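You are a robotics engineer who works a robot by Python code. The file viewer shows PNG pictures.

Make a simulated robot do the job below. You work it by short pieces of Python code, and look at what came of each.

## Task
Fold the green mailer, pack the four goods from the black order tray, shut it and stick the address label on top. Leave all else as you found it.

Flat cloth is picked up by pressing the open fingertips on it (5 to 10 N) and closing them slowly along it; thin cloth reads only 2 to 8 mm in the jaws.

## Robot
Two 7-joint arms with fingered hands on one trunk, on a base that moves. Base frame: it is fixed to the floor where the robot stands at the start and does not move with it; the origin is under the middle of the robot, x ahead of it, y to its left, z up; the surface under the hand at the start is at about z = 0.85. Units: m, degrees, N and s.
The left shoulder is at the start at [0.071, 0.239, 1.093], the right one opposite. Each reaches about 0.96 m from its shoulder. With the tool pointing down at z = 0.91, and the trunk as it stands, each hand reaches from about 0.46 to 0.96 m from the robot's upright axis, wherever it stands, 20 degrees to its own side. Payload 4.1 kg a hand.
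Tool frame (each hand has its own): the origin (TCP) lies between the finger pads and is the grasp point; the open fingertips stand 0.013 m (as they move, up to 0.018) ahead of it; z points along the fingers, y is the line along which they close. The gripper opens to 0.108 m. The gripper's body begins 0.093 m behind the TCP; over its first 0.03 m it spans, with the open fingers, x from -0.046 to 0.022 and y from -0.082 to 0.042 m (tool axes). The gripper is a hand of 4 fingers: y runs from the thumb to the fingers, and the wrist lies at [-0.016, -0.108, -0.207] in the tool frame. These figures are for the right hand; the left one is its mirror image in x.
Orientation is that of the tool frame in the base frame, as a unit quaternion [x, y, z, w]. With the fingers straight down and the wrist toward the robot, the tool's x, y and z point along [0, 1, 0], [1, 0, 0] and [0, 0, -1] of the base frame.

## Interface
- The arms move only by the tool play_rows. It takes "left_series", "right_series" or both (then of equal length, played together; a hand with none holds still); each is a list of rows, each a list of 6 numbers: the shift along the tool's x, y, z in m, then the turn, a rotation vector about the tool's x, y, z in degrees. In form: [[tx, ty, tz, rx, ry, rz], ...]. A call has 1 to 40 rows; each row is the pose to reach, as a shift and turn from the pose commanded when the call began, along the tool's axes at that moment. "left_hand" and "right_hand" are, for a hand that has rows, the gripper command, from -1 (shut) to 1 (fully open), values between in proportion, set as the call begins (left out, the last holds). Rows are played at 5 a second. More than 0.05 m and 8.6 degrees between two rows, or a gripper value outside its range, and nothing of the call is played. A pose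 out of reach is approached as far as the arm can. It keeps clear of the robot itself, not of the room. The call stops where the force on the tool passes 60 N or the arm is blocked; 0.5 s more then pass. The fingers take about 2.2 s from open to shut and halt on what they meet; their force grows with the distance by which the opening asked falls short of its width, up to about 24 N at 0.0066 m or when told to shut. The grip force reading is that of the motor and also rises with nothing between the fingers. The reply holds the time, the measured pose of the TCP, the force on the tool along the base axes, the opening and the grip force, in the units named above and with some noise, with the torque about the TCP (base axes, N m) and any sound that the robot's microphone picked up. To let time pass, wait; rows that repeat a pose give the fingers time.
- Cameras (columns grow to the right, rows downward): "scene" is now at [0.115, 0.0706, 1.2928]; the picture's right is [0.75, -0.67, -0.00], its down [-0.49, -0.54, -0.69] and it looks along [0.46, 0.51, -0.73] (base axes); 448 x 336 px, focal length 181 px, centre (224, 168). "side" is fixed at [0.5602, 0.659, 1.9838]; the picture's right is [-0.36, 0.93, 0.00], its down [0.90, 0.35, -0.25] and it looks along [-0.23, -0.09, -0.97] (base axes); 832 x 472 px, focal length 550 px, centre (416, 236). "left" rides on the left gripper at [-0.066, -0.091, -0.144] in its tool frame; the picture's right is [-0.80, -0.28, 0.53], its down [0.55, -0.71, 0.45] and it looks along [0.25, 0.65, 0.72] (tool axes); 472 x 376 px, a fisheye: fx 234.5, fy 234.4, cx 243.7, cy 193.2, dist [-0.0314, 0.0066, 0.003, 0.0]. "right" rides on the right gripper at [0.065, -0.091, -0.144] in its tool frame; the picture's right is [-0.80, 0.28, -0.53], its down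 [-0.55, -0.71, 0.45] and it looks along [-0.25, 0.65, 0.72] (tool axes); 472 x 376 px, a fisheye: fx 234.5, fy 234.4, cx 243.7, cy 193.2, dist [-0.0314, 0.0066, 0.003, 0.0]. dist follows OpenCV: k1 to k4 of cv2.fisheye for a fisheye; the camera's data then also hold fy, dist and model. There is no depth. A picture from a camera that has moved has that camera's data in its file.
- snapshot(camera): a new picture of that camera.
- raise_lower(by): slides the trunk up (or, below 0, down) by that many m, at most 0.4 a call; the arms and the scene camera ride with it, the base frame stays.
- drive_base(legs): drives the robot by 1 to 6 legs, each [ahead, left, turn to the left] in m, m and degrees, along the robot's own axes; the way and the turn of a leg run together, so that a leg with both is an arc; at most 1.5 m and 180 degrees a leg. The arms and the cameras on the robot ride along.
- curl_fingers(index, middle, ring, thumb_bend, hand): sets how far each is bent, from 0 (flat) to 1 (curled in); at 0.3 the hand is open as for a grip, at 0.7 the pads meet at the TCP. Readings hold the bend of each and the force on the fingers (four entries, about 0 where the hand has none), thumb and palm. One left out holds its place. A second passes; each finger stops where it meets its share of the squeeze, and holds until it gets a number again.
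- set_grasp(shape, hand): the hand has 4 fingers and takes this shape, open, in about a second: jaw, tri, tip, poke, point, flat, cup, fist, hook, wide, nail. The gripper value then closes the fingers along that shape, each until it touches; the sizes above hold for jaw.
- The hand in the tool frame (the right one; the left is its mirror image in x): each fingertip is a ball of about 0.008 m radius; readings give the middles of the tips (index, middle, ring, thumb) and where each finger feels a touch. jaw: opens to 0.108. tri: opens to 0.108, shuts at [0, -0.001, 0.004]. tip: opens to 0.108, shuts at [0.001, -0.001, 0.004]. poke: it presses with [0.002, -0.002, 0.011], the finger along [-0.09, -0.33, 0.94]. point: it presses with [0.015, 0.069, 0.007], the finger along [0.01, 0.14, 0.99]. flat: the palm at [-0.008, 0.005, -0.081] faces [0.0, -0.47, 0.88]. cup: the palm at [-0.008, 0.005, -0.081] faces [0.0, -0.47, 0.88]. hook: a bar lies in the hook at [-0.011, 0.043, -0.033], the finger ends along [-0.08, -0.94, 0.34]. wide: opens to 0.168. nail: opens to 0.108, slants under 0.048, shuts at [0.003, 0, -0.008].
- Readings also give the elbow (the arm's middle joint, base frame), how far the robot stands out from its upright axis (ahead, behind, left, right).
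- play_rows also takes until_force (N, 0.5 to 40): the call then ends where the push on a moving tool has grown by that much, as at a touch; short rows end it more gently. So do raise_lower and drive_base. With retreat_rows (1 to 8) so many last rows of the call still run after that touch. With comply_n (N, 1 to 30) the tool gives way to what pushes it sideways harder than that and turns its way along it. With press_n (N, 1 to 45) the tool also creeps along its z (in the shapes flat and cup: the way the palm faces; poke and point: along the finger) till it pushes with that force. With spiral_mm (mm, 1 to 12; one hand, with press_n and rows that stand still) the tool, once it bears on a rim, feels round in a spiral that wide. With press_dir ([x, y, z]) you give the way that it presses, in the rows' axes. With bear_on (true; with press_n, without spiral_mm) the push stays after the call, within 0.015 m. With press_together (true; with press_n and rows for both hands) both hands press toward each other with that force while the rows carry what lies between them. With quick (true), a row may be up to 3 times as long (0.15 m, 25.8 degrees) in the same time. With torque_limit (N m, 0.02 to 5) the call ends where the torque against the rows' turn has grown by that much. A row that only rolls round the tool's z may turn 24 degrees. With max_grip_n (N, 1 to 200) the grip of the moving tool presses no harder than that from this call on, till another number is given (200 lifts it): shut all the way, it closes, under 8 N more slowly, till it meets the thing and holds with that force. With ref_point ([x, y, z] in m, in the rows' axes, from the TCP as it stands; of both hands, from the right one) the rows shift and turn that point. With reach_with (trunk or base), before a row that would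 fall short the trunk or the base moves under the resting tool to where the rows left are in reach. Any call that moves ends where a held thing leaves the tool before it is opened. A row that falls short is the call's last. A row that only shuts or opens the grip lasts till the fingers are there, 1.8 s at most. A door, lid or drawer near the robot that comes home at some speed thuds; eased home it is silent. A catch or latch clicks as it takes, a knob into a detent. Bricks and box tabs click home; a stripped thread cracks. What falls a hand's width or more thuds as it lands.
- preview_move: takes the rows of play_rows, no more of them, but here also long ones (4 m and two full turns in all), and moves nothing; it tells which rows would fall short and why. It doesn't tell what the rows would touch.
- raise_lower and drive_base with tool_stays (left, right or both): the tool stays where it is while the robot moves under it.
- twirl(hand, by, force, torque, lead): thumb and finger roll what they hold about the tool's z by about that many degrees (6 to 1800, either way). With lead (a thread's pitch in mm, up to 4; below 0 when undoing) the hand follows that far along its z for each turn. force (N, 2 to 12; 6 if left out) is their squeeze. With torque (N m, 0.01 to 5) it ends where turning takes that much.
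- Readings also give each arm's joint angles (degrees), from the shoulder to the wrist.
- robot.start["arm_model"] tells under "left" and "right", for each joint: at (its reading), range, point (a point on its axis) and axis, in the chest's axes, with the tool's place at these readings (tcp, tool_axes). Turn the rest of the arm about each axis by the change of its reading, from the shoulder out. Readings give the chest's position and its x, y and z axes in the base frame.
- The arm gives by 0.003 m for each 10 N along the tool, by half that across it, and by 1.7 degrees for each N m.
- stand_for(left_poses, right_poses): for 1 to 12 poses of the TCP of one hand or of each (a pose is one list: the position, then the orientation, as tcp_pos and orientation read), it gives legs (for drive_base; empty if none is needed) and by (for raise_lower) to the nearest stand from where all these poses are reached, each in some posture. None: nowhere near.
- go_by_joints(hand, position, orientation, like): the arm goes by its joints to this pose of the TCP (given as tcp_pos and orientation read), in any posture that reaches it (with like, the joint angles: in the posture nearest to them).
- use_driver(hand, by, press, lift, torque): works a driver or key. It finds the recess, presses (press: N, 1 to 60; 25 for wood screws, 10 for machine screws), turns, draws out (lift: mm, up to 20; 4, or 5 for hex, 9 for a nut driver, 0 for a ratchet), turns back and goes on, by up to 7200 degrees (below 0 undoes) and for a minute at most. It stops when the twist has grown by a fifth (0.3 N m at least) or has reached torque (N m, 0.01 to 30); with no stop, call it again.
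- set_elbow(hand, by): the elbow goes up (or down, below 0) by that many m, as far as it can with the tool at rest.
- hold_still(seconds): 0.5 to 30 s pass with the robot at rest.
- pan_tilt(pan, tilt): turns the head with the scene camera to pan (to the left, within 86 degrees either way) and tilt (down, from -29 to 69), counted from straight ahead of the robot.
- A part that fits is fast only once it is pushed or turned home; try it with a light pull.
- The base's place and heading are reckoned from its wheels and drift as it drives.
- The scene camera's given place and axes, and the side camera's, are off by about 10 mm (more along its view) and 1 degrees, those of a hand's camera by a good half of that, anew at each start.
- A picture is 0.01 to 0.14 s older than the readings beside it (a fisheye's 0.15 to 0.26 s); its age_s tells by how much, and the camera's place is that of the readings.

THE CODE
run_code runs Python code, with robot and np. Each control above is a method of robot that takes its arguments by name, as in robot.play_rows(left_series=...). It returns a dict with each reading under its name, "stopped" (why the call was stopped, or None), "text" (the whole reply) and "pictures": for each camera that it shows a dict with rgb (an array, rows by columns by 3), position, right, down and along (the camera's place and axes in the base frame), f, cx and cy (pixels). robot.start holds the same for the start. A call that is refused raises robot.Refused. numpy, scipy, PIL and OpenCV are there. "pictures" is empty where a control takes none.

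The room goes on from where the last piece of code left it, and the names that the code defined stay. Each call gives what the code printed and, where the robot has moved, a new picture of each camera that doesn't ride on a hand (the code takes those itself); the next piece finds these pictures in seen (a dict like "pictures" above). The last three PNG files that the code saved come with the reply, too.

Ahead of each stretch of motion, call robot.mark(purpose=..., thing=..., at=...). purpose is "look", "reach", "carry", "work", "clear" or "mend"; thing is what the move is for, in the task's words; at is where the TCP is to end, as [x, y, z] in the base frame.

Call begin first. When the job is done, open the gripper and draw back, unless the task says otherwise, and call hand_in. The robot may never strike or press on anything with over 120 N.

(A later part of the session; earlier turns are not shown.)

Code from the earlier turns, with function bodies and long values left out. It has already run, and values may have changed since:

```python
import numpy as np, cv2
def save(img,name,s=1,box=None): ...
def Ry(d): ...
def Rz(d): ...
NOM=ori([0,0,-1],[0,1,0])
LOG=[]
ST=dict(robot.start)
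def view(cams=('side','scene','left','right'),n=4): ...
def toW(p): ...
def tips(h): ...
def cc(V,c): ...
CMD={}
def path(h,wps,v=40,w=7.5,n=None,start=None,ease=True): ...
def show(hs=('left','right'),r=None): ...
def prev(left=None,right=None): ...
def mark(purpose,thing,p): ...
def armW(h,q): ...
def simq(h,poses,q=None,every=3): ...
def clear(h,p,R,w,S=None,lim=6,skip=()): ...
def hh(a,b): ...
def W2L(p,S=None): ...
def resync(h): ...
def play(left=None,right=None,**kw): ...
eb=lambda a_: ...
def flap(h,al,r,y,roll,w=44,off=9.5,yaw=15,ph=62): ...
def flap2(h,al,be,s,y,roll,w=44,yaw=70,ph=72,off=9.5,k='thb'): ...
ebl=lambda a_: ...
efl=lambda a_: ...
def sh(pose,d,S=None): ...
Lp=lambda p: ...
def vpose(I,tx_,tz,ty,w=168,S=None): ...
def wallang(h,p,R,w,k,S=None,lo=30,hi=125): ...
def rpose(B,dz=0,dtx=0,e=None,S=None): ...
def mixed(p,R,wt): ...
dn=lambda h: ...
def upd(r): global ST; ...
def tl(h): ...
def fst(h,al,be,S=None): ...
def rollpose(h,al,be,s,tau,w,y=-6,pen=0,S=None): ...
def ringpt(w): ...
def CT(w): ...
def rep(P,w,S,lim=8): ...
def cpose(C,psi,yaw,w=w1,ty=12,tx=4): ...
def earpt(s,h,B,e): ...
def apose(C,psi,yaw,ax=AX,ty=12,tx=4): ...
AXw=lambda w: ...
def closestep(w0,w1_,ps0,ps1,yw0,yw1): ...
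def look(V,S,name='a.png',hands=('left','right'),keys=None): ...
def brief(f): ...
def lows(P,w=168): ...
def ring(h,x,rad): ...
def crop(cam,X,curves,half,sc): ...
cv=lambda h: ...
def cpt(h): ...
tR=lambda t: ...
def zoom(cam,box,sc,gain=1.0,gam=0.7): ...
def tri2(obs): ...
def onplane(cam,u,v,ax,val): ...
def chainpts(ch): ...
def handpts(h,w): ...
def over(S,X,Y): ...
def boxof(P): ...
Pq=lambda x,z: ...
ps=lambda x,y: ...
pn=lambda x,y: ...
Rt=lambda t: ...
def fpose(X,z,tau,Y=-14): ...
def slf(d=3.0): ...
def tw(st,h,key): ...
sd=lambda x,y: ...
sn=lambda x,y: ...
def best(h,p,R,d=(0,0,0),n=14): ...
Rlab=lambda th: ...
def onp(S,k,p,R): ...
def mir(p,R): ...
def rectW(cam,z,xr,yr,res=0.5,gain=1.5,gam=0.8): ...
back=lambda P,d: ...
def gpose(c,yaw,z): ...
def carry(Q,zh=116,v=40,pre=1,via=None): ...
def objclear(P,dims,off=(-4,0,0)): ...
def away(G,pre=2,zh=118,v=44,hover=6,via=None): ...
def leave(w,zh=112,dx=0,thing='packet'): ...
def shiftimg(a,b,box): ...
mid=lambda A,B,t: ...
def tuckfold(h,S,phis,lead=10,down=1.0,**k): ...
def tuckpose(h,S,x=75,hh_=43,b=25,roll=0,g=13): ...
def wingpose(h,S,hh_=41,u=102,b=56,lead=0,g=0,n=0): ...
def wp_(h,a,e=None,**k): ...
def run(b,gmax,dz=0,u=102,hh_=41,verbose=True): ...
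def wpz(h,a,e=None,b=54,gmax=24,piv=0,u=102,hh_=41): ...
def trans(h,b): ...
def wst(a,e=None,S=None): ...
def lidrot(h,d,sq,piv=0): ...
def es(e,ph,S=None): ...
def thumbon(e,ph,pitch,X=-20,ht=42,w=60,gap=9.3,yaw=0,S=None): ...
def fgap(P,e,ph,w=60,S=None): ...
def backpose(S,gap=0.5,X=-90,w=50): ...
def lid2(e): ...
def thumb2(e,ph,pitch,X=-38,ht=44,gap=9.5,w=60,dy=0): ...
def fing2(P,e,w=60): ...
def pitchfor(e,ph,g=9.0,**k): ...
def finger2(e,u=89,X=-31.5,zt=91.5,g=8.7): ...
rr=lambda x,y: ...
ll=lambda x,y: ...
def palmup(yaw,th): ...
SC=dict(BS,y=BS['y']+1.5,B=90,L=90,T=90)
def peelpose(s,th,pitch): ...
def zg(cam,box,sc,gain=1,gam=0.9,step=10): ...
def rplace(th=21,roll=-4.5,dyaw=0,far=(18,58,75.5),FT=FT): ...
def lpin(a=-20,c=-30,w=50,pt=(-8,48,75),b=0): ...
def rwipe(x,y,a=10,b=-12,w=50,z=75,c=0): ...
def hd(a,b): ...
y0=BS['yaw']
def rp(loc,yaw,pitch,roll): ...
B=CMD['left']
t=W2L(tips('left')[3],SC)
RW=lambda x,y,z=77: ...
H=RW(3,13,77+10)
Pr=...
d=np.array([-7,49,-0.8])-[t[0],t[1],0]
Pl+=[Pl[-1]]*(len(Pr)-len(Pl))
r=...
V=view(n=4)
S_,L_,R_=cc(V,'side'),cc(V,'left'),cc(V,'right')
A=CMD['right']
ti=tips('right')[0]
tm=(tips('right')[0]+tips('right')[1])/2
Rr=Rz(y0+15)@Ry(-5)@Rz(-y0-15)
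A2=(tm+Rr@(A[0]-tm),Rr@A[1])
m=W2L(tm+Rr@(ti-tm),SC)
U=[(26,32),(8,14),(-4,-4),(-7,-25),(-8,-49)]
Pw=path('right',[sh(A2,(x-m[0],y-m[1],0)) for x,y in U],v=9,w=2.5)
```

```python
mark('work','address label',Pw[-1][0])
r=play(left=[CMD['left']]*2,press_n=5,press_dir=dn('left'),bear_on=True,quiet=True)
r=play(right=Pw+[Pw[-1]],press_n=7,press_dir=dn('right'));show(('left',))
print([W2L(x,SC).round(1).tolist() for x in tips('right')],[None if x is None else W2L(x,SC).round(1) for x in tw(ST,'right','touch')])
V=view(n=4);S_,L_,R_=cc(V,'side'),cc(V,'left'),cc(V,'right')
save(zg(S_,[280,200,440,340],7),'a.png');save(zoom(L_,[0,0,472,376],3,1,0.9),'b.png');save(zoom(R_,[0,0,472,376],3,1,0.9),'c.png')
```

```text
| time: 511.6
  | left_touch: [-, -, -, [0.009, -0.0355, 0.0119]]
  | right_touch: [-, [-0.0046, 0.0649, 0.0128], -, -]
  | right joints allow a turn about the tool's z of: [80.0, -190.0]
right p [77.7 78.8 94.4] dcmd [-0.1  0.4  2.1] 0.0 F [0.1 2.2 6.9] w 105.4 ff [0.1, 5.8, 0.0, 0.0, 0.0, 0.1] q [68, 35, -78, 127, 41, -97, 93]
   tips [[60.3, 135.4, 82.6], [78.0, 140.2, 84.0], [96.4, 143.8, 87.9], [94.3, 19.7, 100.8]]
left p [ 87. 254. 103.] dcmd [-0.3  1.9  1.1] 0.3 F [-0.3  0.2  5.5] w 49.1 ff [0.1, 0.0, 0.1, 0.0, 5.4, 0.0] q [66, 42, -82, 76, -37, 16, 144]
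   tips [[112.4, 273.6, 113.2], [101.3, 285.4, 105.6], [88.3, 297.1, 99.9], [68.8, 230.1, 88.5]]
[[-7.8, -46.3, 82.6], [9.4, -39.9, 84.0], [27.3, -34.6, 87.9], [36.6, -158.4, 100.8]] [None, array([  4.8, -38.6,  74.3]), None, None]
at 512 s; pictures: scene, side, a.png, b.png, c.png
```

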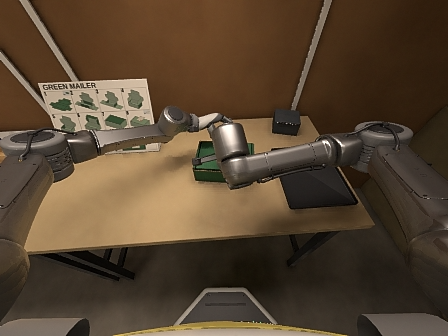

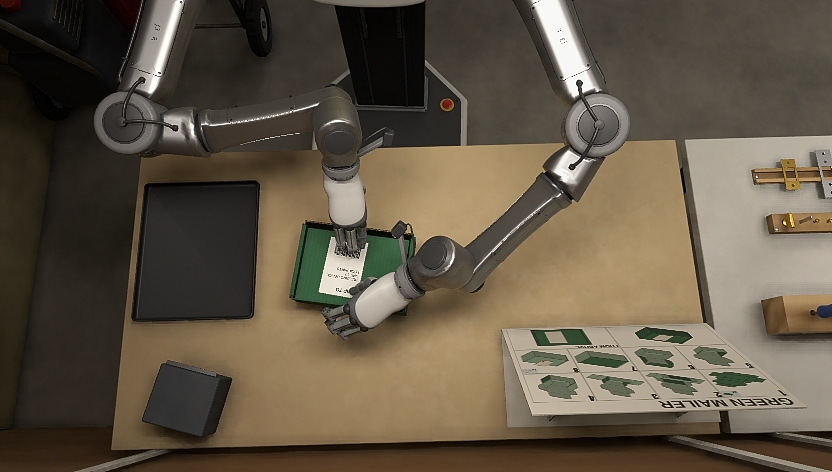

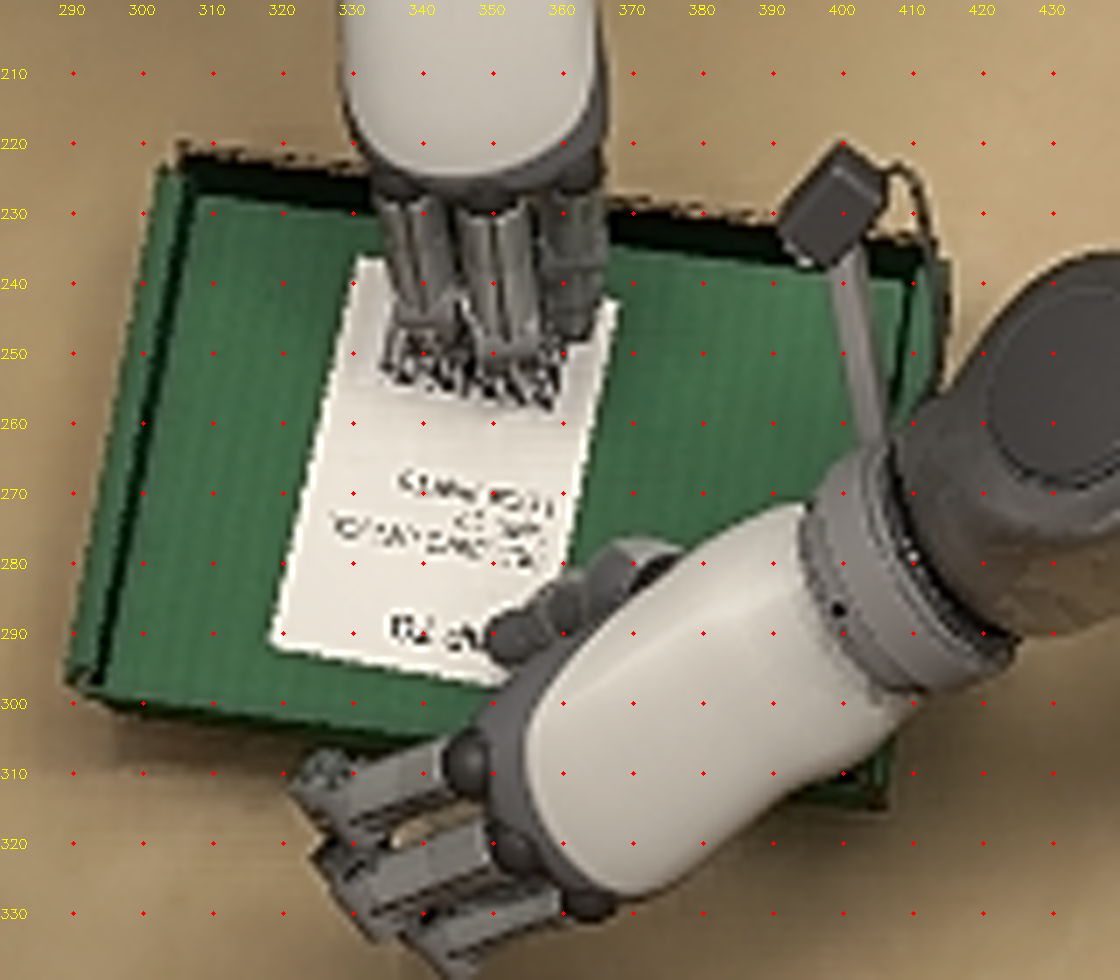

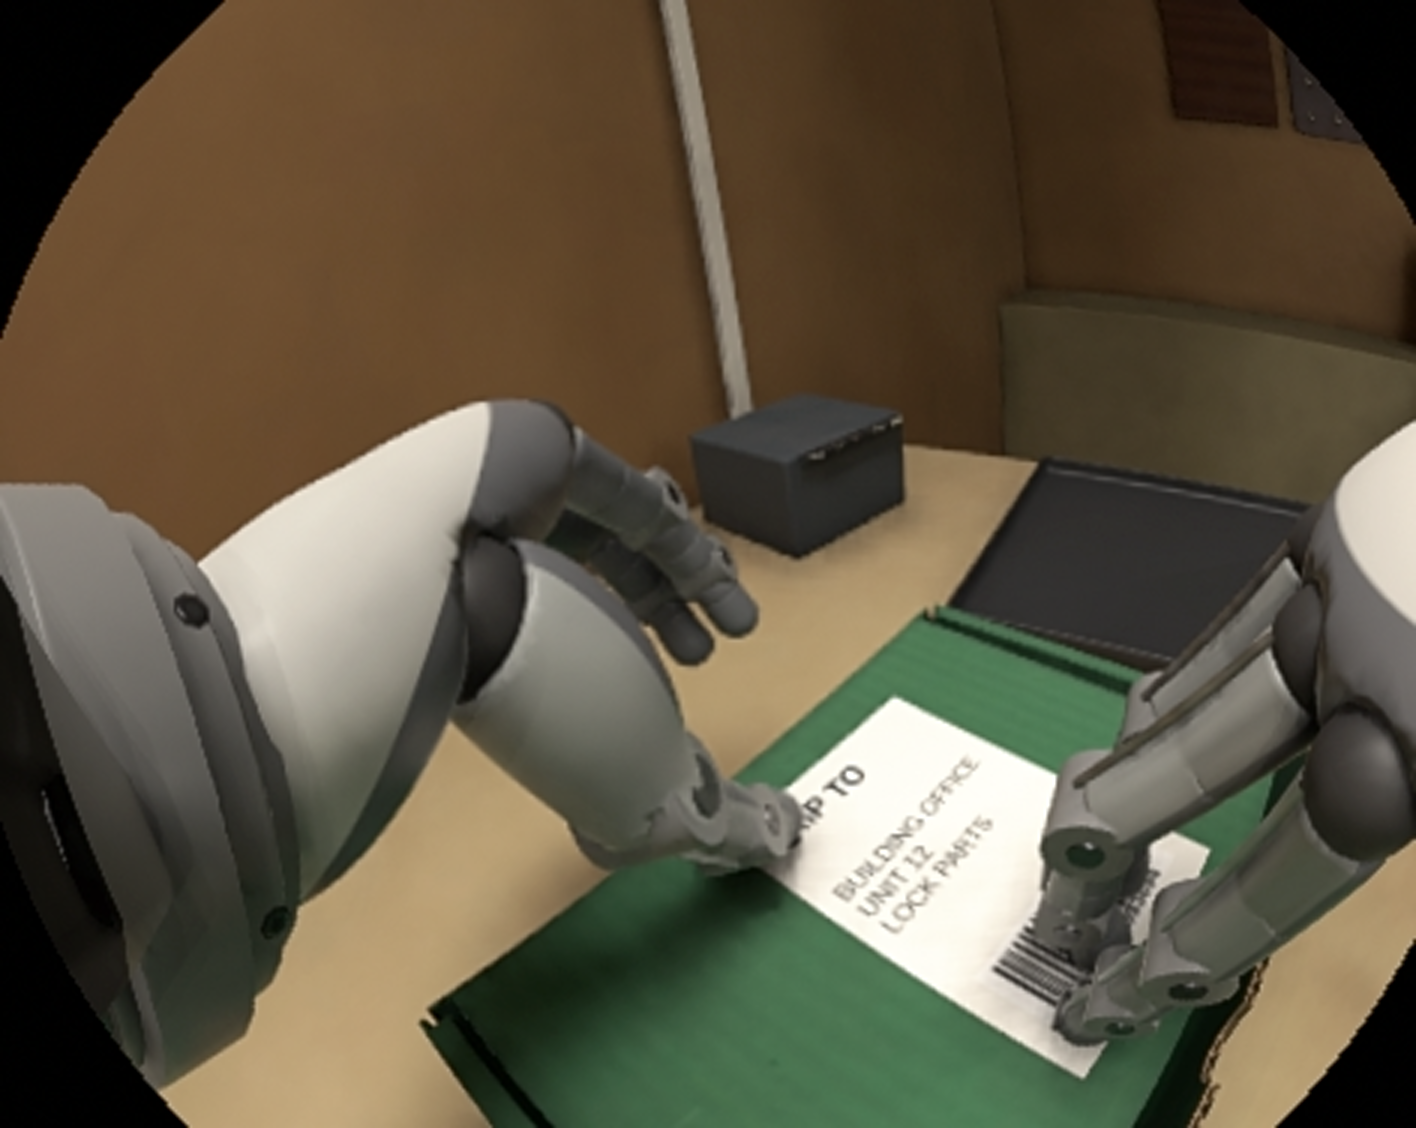

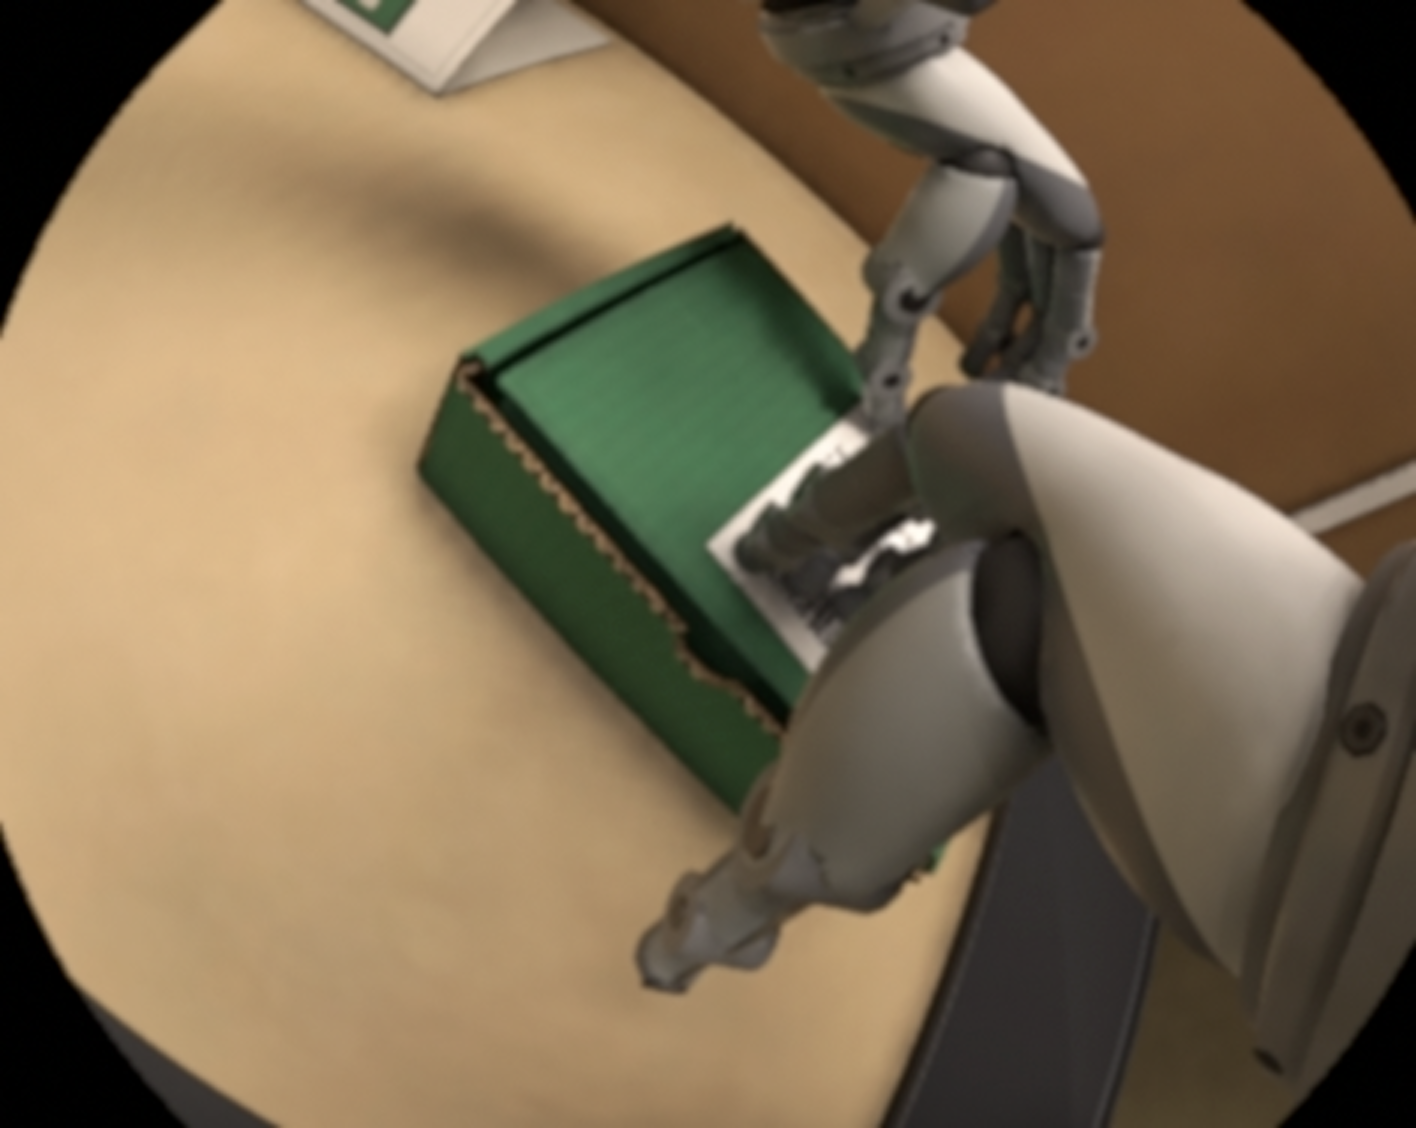

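```python
A=CMD['right']
Pw=path('right',[sh(A,(-14,-10,0))],n=3)
mark('work','address label',Pw[-1][0])
r=play(right=Pw+[Pw[-1]],press_n=7,press_dir=dn('right'))
print([None if x is None else W2L(x,SC).round(1) for x in tw(ST,'right','touch')])
resync('left');A=CMD['right'];B=CMD['left']
RE=(np.array([235,10,235.]),Rz(20)@NOM);LE=(np.array([-75,135,235.]),Rz(y0)@Ry(-22)@Rz(-35)@NOM)
Pr=path('right',[sh(A,(1,-1,16)),(sh(A,(35,-20,75))[0],mid(A[1],RE[1],.35)),RE],n=11)
Pl=path('left',[sh(B,(-2,0,20)),(sh(B,(-35,-15,80))[0],mid(B[1],LE[1],.35)),LE],n=11)
for i,(a,b) in enumerate(zip(Pl,Pr)):
    w=min(108,50+10*(i+1));print(i,clear('left',*a,w,SC,lim=6),clear('right',*b,108,SC,lim=6),hh((*a,w),(*b,108)))
simq('left',Pl,every=5);simq('right',Pr,every=5);prev(left=Pl,right=Pr)
```

```text
| time: 513.0
  | left_touch: [-, -, -, [0.0096, -0.0353, 0.0124]]
  | right_touch: [-, [-0.0047, 0.0602, 0.0128], -, -]
  | right joints allow a turn about the tool's z of: [70.0, -180.0]
right p [66.2 70.1 95. ] dcmd [0.3 0.  2. ] 0.0 F [ 2.9 -0.5  6.9] w 104.8 ff [0.0, 6.8, 0.0, 0.1, 0.0, 0.1] q [68, 32, -78, 126, 42, -99, 94]
   tips [[49.3, 126.8, 83.1], [67.3, 129.0, 83.6], [85.4, 135.0, 88.5], [82.5, 10.9, 101.5]]
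[None, array([ -4. , -52.8,  75.4]), None, None]
0 [] [] cam20-palm00 50
1 [] [] cam20-palm00 63
2 [] [] thbT-mid1 82
3 [] [] thbT-mid1 102
4 [] [] thbT-idxT 124
5 [] [] thbT-idxT 153
6 [] [] idxT-mid1 169
7 [] [] idxT-mid1 191
8 [] [] idxT-idxT 214
9 [] [] idxT-idxT 236
10 [] [] idxT-idxT 245
0 [66, 43, -81, 76, -37, 17, 144] elbow [-333.  -39.  309.] 
5 [82, 61, -93, 92, -41, 18, 158] elbow [-401.  -73.  440.] 
10 [87, 77, -98, 107, -47, 19, 160] elbow [-462. -152.  486.] 
0 [69, 32, -77, 126, 43, -99, 94] elbow [416.   3. 300.] 
5 [56, 37, -51, 142, 46, -113, 77] elbow [469. -34. 249.] MISS 12.5
6 [54, 38, -45, 142, 49, -113, 73] elbow [481. -43. 245.] MISS 27.7
7 [52, 39, -39, 142, 52, -113, 67] elbow [494. -53. 238.] MISS 40.7
8 [49, 41, -32, 142, 55, -113, 62] elbow [509. -67. 229.] MISS 51.3
9 [46, 42, -27, 142, 57, -113, 58] elbow [520. -80. 221.] MISS 57.4
10 [45, 42, -25, 142, 58, -113, 56] elbow [524. -85. 217.] MISS 59.5
right hand would fall short: row 7, 8, 9, 10, 11 (row 7: joint 3, 4 at its end (1 is at the shoulder); short by 0.009 m and 0.0 degrees; another posture of the arm reaches the last pose; with reach_with the robot looks for a place from which the rows are in reach)
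left fingertips at the last pose, as now bent (base frame): [[0.356, 0.575, 1.092], [0.364, 0.589, 1.087], [0.371, 0.607, 1.085], [0.301, 0.607, 1.076]]
right fingertips at the last pose, as now bent (base frame): [[0.35, 0.307, 1.082], [0.361, 0.291, 1.081], [0.375, 0.279, 1.085], [0.265, 0.219, 1.085]]
at 513 s; pictures: scene, side
```

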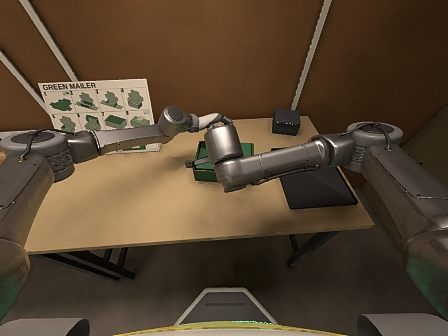

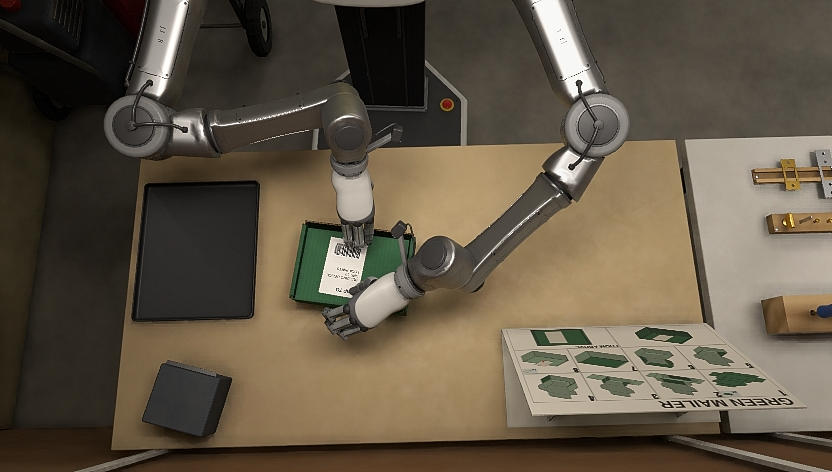

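```python
RE=(np.array([250,120,240.]),Rz(25)@NOM);LE=(np.array([-85,165,230.]),Rz(y0)@Ry(-28)@Rz(-38)@NOM)
Pr=path('right',[sh(A,(1,1,16)),(sh(A,(42,16,75))[0],mid(A[1],RE[1],.35)),RE],n=11)
Pl=path('left',[sh(B,(-2,0,20)),(sh(B,(-38,-12,78))[0],mid(B[1],LE[1],.35)),LE],n=11)
for i,(a,b) in enumerate(zip(Pl,Pr)):
    w=min(108,50+10*(i+1));print(i,clear('left',*a,w,SC,lim=6),clear('right',*b,108,SC,lim=6),hh((*a,w),(*b,108)))
simq('left',Pl,every=5);simq('right',Pr,every=5);prev(left=Pl,right=Pr)
```

```text
0 [] [] cam20-palm00 48
1 [] [] cam20-palm00 59
2 [] [] thbT-mid1 69
3 [] [] thbT-idxT 85
4 [] [] idxT-mid0 110
5 [] [] idxT-mid1 121
6 [] [] idxT-idx2 141
7 [] [] idxT-idx2 167
8 [] [] idxT-idxT 200
9 [] [] idxT-idxT 230
10 [] [] idxT-idxT 242
0 [66, 43, -81, 75, -37, 17, 144] elbow [-333.  -39.  308.] 
5 [74, 59, -84, 88, -38, 22, 150] elbow [-404.  -75.  398.] 
10 [70, 74, -81, 99, -38, 26, 146] elbow [-470. -149.  424.] 
0 [69, 33, -77, 126, 43, -99, 94] elbow [416.   3. 300.] 
5 [70, 52, -66, 136, 51, -88, 78] elbow [529. -35. 363.] 
10 [65, 71, -57, 136, 61, -72, 60] elbow [ 619. -114.  400.] 
every row is in reach
left fingertips at the last pose, as now bent (base frame): [[0.38, 0.593, 1.09], [0.389, 0.607, 1.084], [0.397, 0.624, 1.081], [0.327, 0.626, 1.068]]
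right fingertips at the last pose, as now bent (base frame): [[0.455, 0.331, 1.085], [0.467, 0.316, 1.084], [0.482, 0.305, 1.088], [0.378, 0.236, 1.089]]
at 513 s; pictures: scene, side
```

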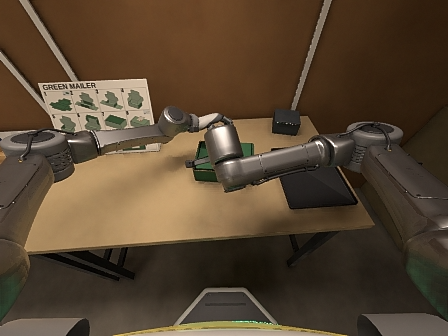

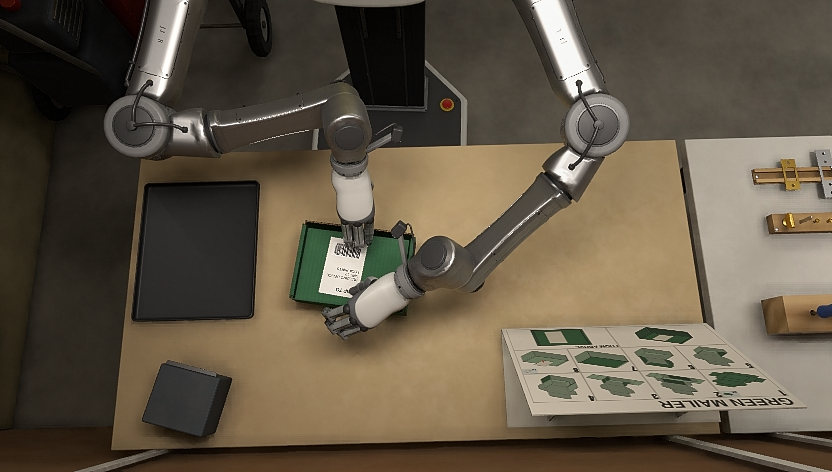

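```python
E=np.array([toW(np.array(s['right_elbow'])) for s in LOG if 'right_elbow' in s]);print(E[np.argsort(-E[:,0])[:3]].round())
RE=(np.array([205,130,235.]),Rz(18)@NOM)
Pr=path('right',[sh(A,(1,1,16)),(sh(A,(34,18,75))[0],mid(A[1],RE[1],.35)),RE],n=11)
q=simq('right',Pr,every=10);print([hh((*a,108),(*b,108)) for a,b in zip(Pl,Pr)][:4])
assert armW('right',q)[3][0]<E[:,0].max()+25
mark('clear','green mailer',RE[0])
r=play(left=Pl+[Pl[-1]],right=Pr+[Pr[-1]],lg=108,rg=108)
V=view(n=8);S_,L_,R_=cc(V,'side'),cc(V,'left'),cc(V,'right')
save(zg(S_,[280,200,440,340],7),'a.png');save(zoom(L_,[0,0,472,376],3,1,0.9),'b.png');save(zoom(R_,[0,0,472,376],3,1,0.9),'c.png')
```

```text
[[ 660. -268.  243.]
 [ 659. -269.  238.]
 [ 656. -265.  240.]]
0 [69, 32, -77, 126, 43, -99, 94] elbow [416.   3. 299.] 
10 [68, 61, -60, 134, 55, -81, 71] elbow [576. -70. 382.] 
['cam20-palm00 49', 'thbT-mid1 56', 'thbT-mid1 63', 'thbT-idxT 76']
  | time: 516.2
  | left joints allow a turn about the tool's z of: [340.0, -40.0]
  | right joints allow a turn about the tool's z of: [100.0, -230.0]
left p [-85.  166.4 229.2] dcmd [ 0.   1.4 -0.8] 0.2 F [ 0.8 -0.7  0.2] w 102.8 ff [0.0, 0.1, 0.0, 0.0, 0.0, 0.1] q [71, 74, -81, 100, -39, 25, 147]
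   tips [[-40.1, 205.5, 246.8], [-50.9, 218.4, 240.1], [-63.9, 231.4, 236.6], [-125.3, 126.4, 207.0]]
right p [202.6 131.1 232.6] dcmd [-2.4  1.1 -2.4] 1.2 F [-0.2 -0.4  0.1] w 105.5 ff [0.1, 0.1, 0.0, 0.0, 0.0, 0.0] q [67, 61, -59, 134, 56, -81, 70]
   tips [[175.5, 184.8, 228.0], [193.0, 192.0, 227.3], [210.2, 198.6, 229.8], [228.6, 75.1, 231.7]]
at 516 s; pictures: scene, side, a.png, b.png, c.png
```

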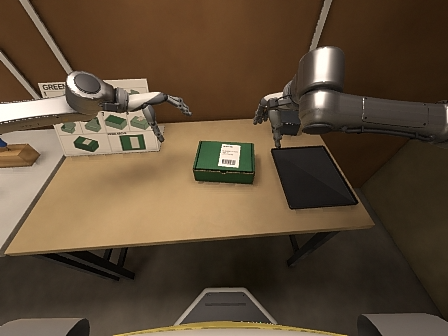

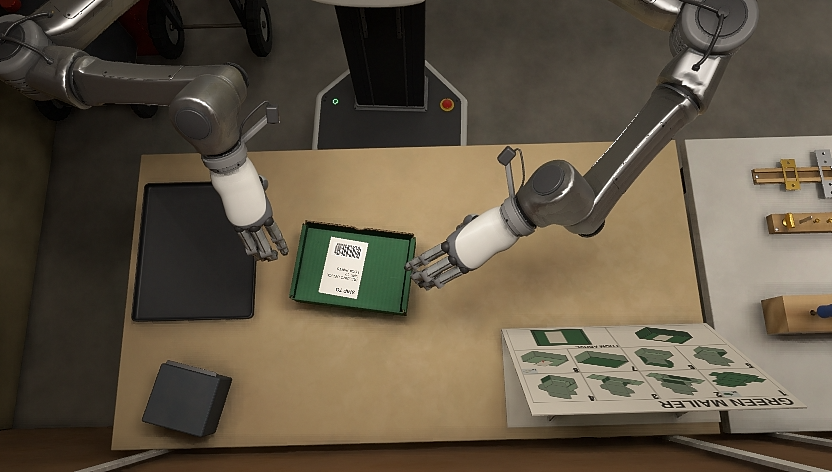

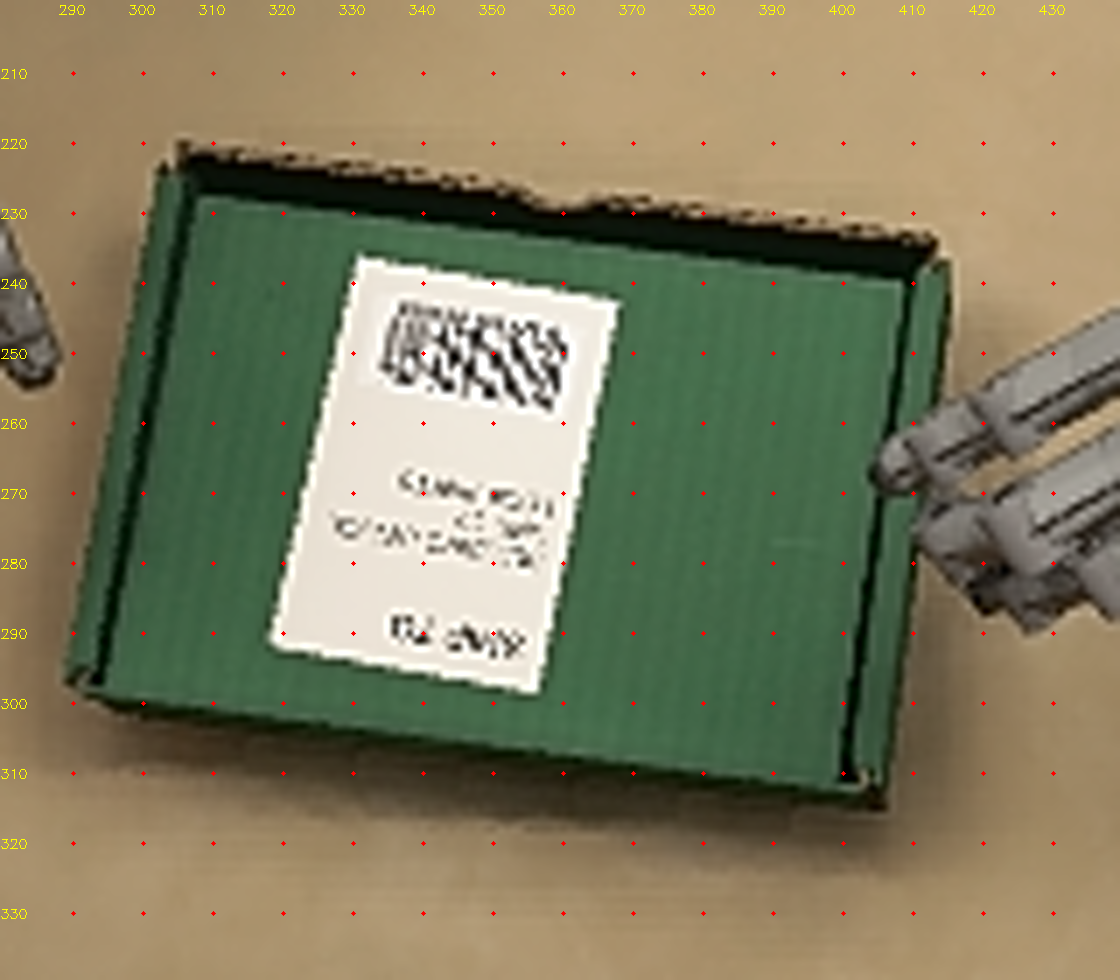

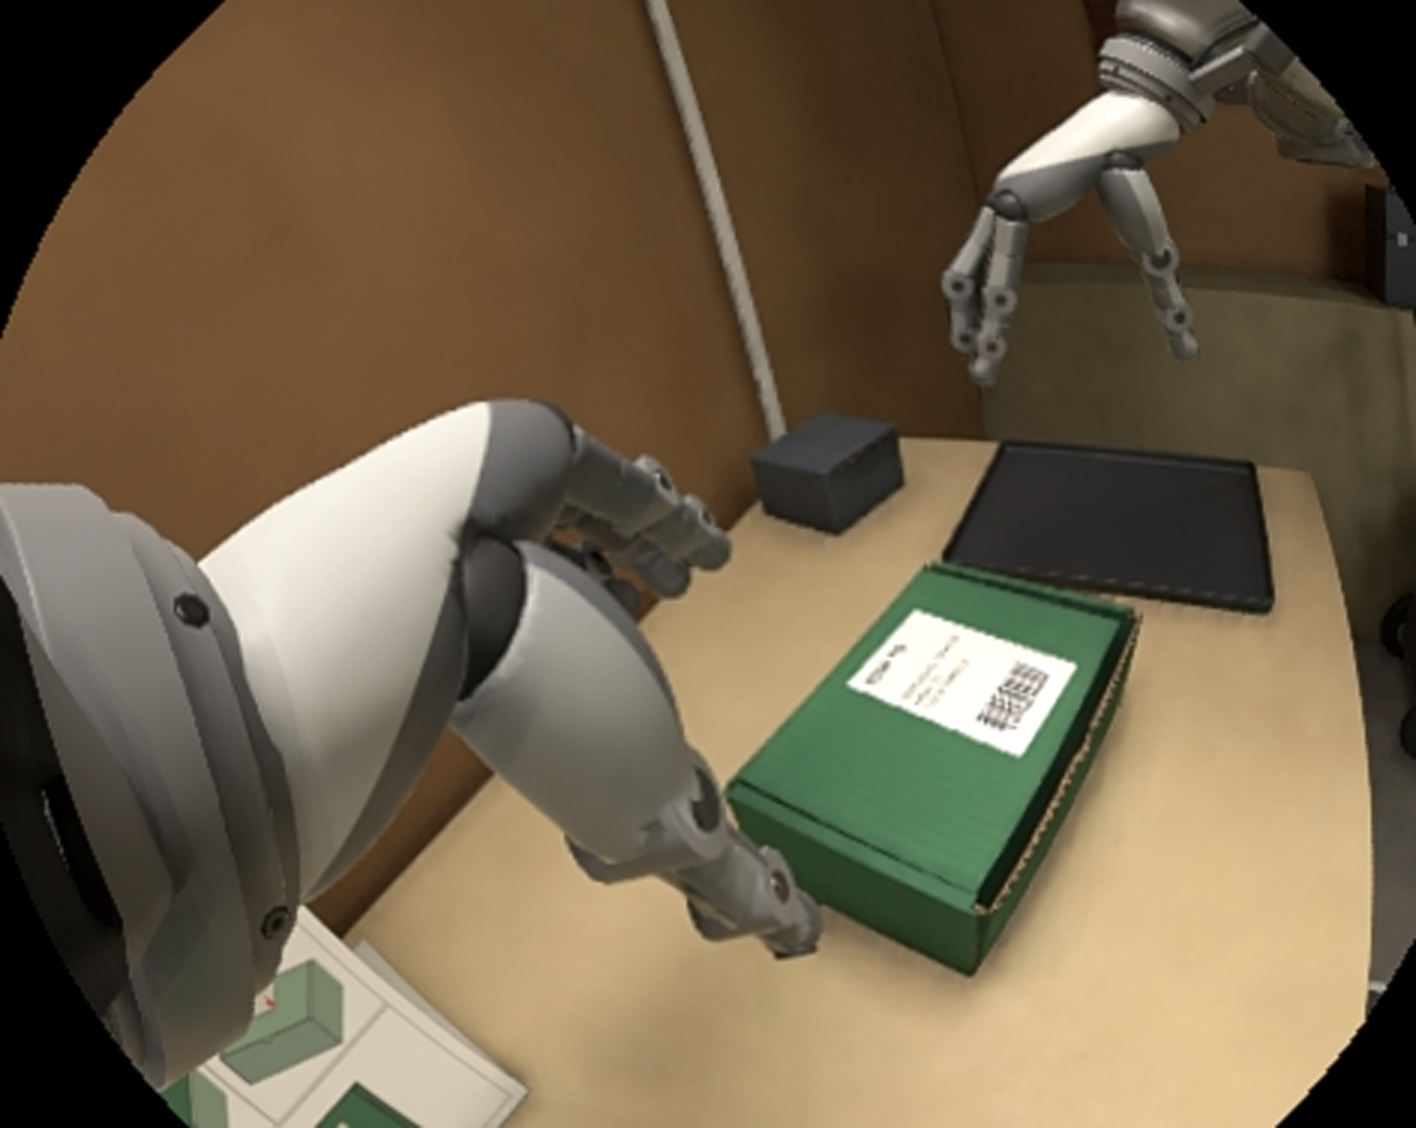

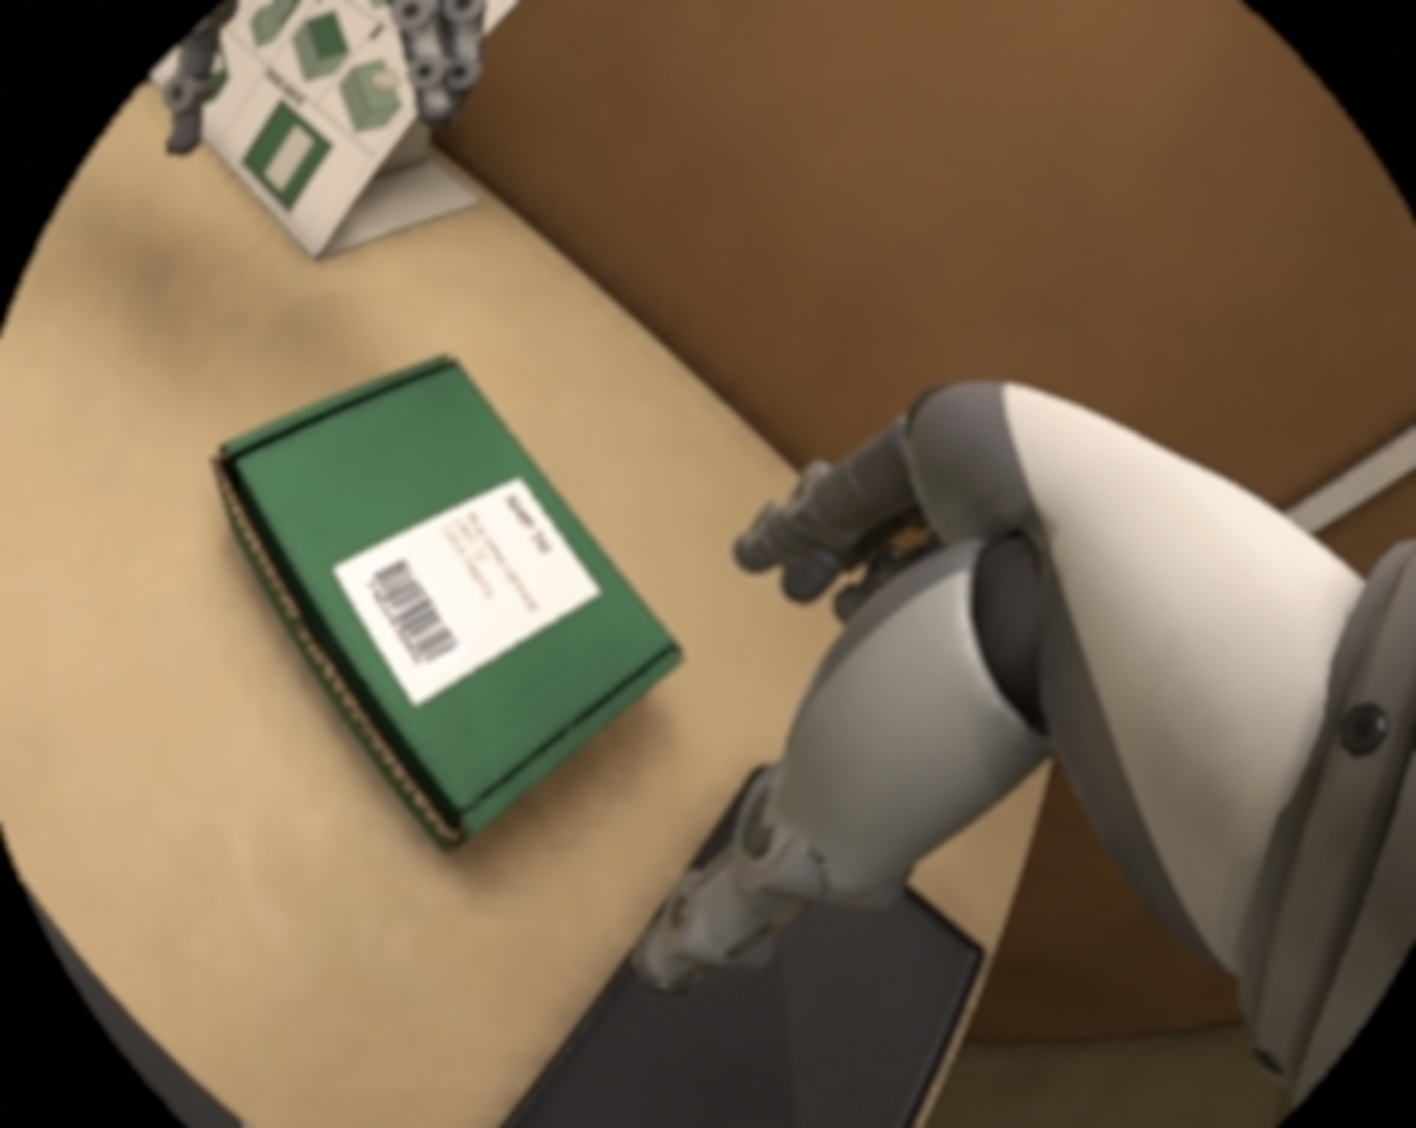

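```python
V0=V
r=upd(robot.hold_still(seconds=4));print([l for l in r['text'].split('\n') if 'heard' in l])
V=view(n=8)
a=np.asarray(V0['side']['rgb'],float);b=np.asarray(V['side']['rgb'],float);print('change on box',np.abs(a-b)[215:320,285:405].mean())
s0=np.asarray(robot.start['pictures']['side']['rgb'])
save(cv2.resize(np.vstack([s0,b.astype(np.uint8)]),None,fx=1.6,fy=1.6,interpolation=cv2.INTER_CUBIC),'a.png')
save(zoom(V['side'],[495,315,815,425],5,1,1.3)[::-1,::-1],'b.png')
save(np.hstack([zoom(V['left'],[230,170,400,335],5,1,0.7),zoom(V['scene'],[180,130,268,196],12.5,1,0.7)[:825]]),'c.png')
```

```text
[]
change on box 0.576931216931217
at 520 s; pictures: scene, side, a.png, b.png, c.png
```

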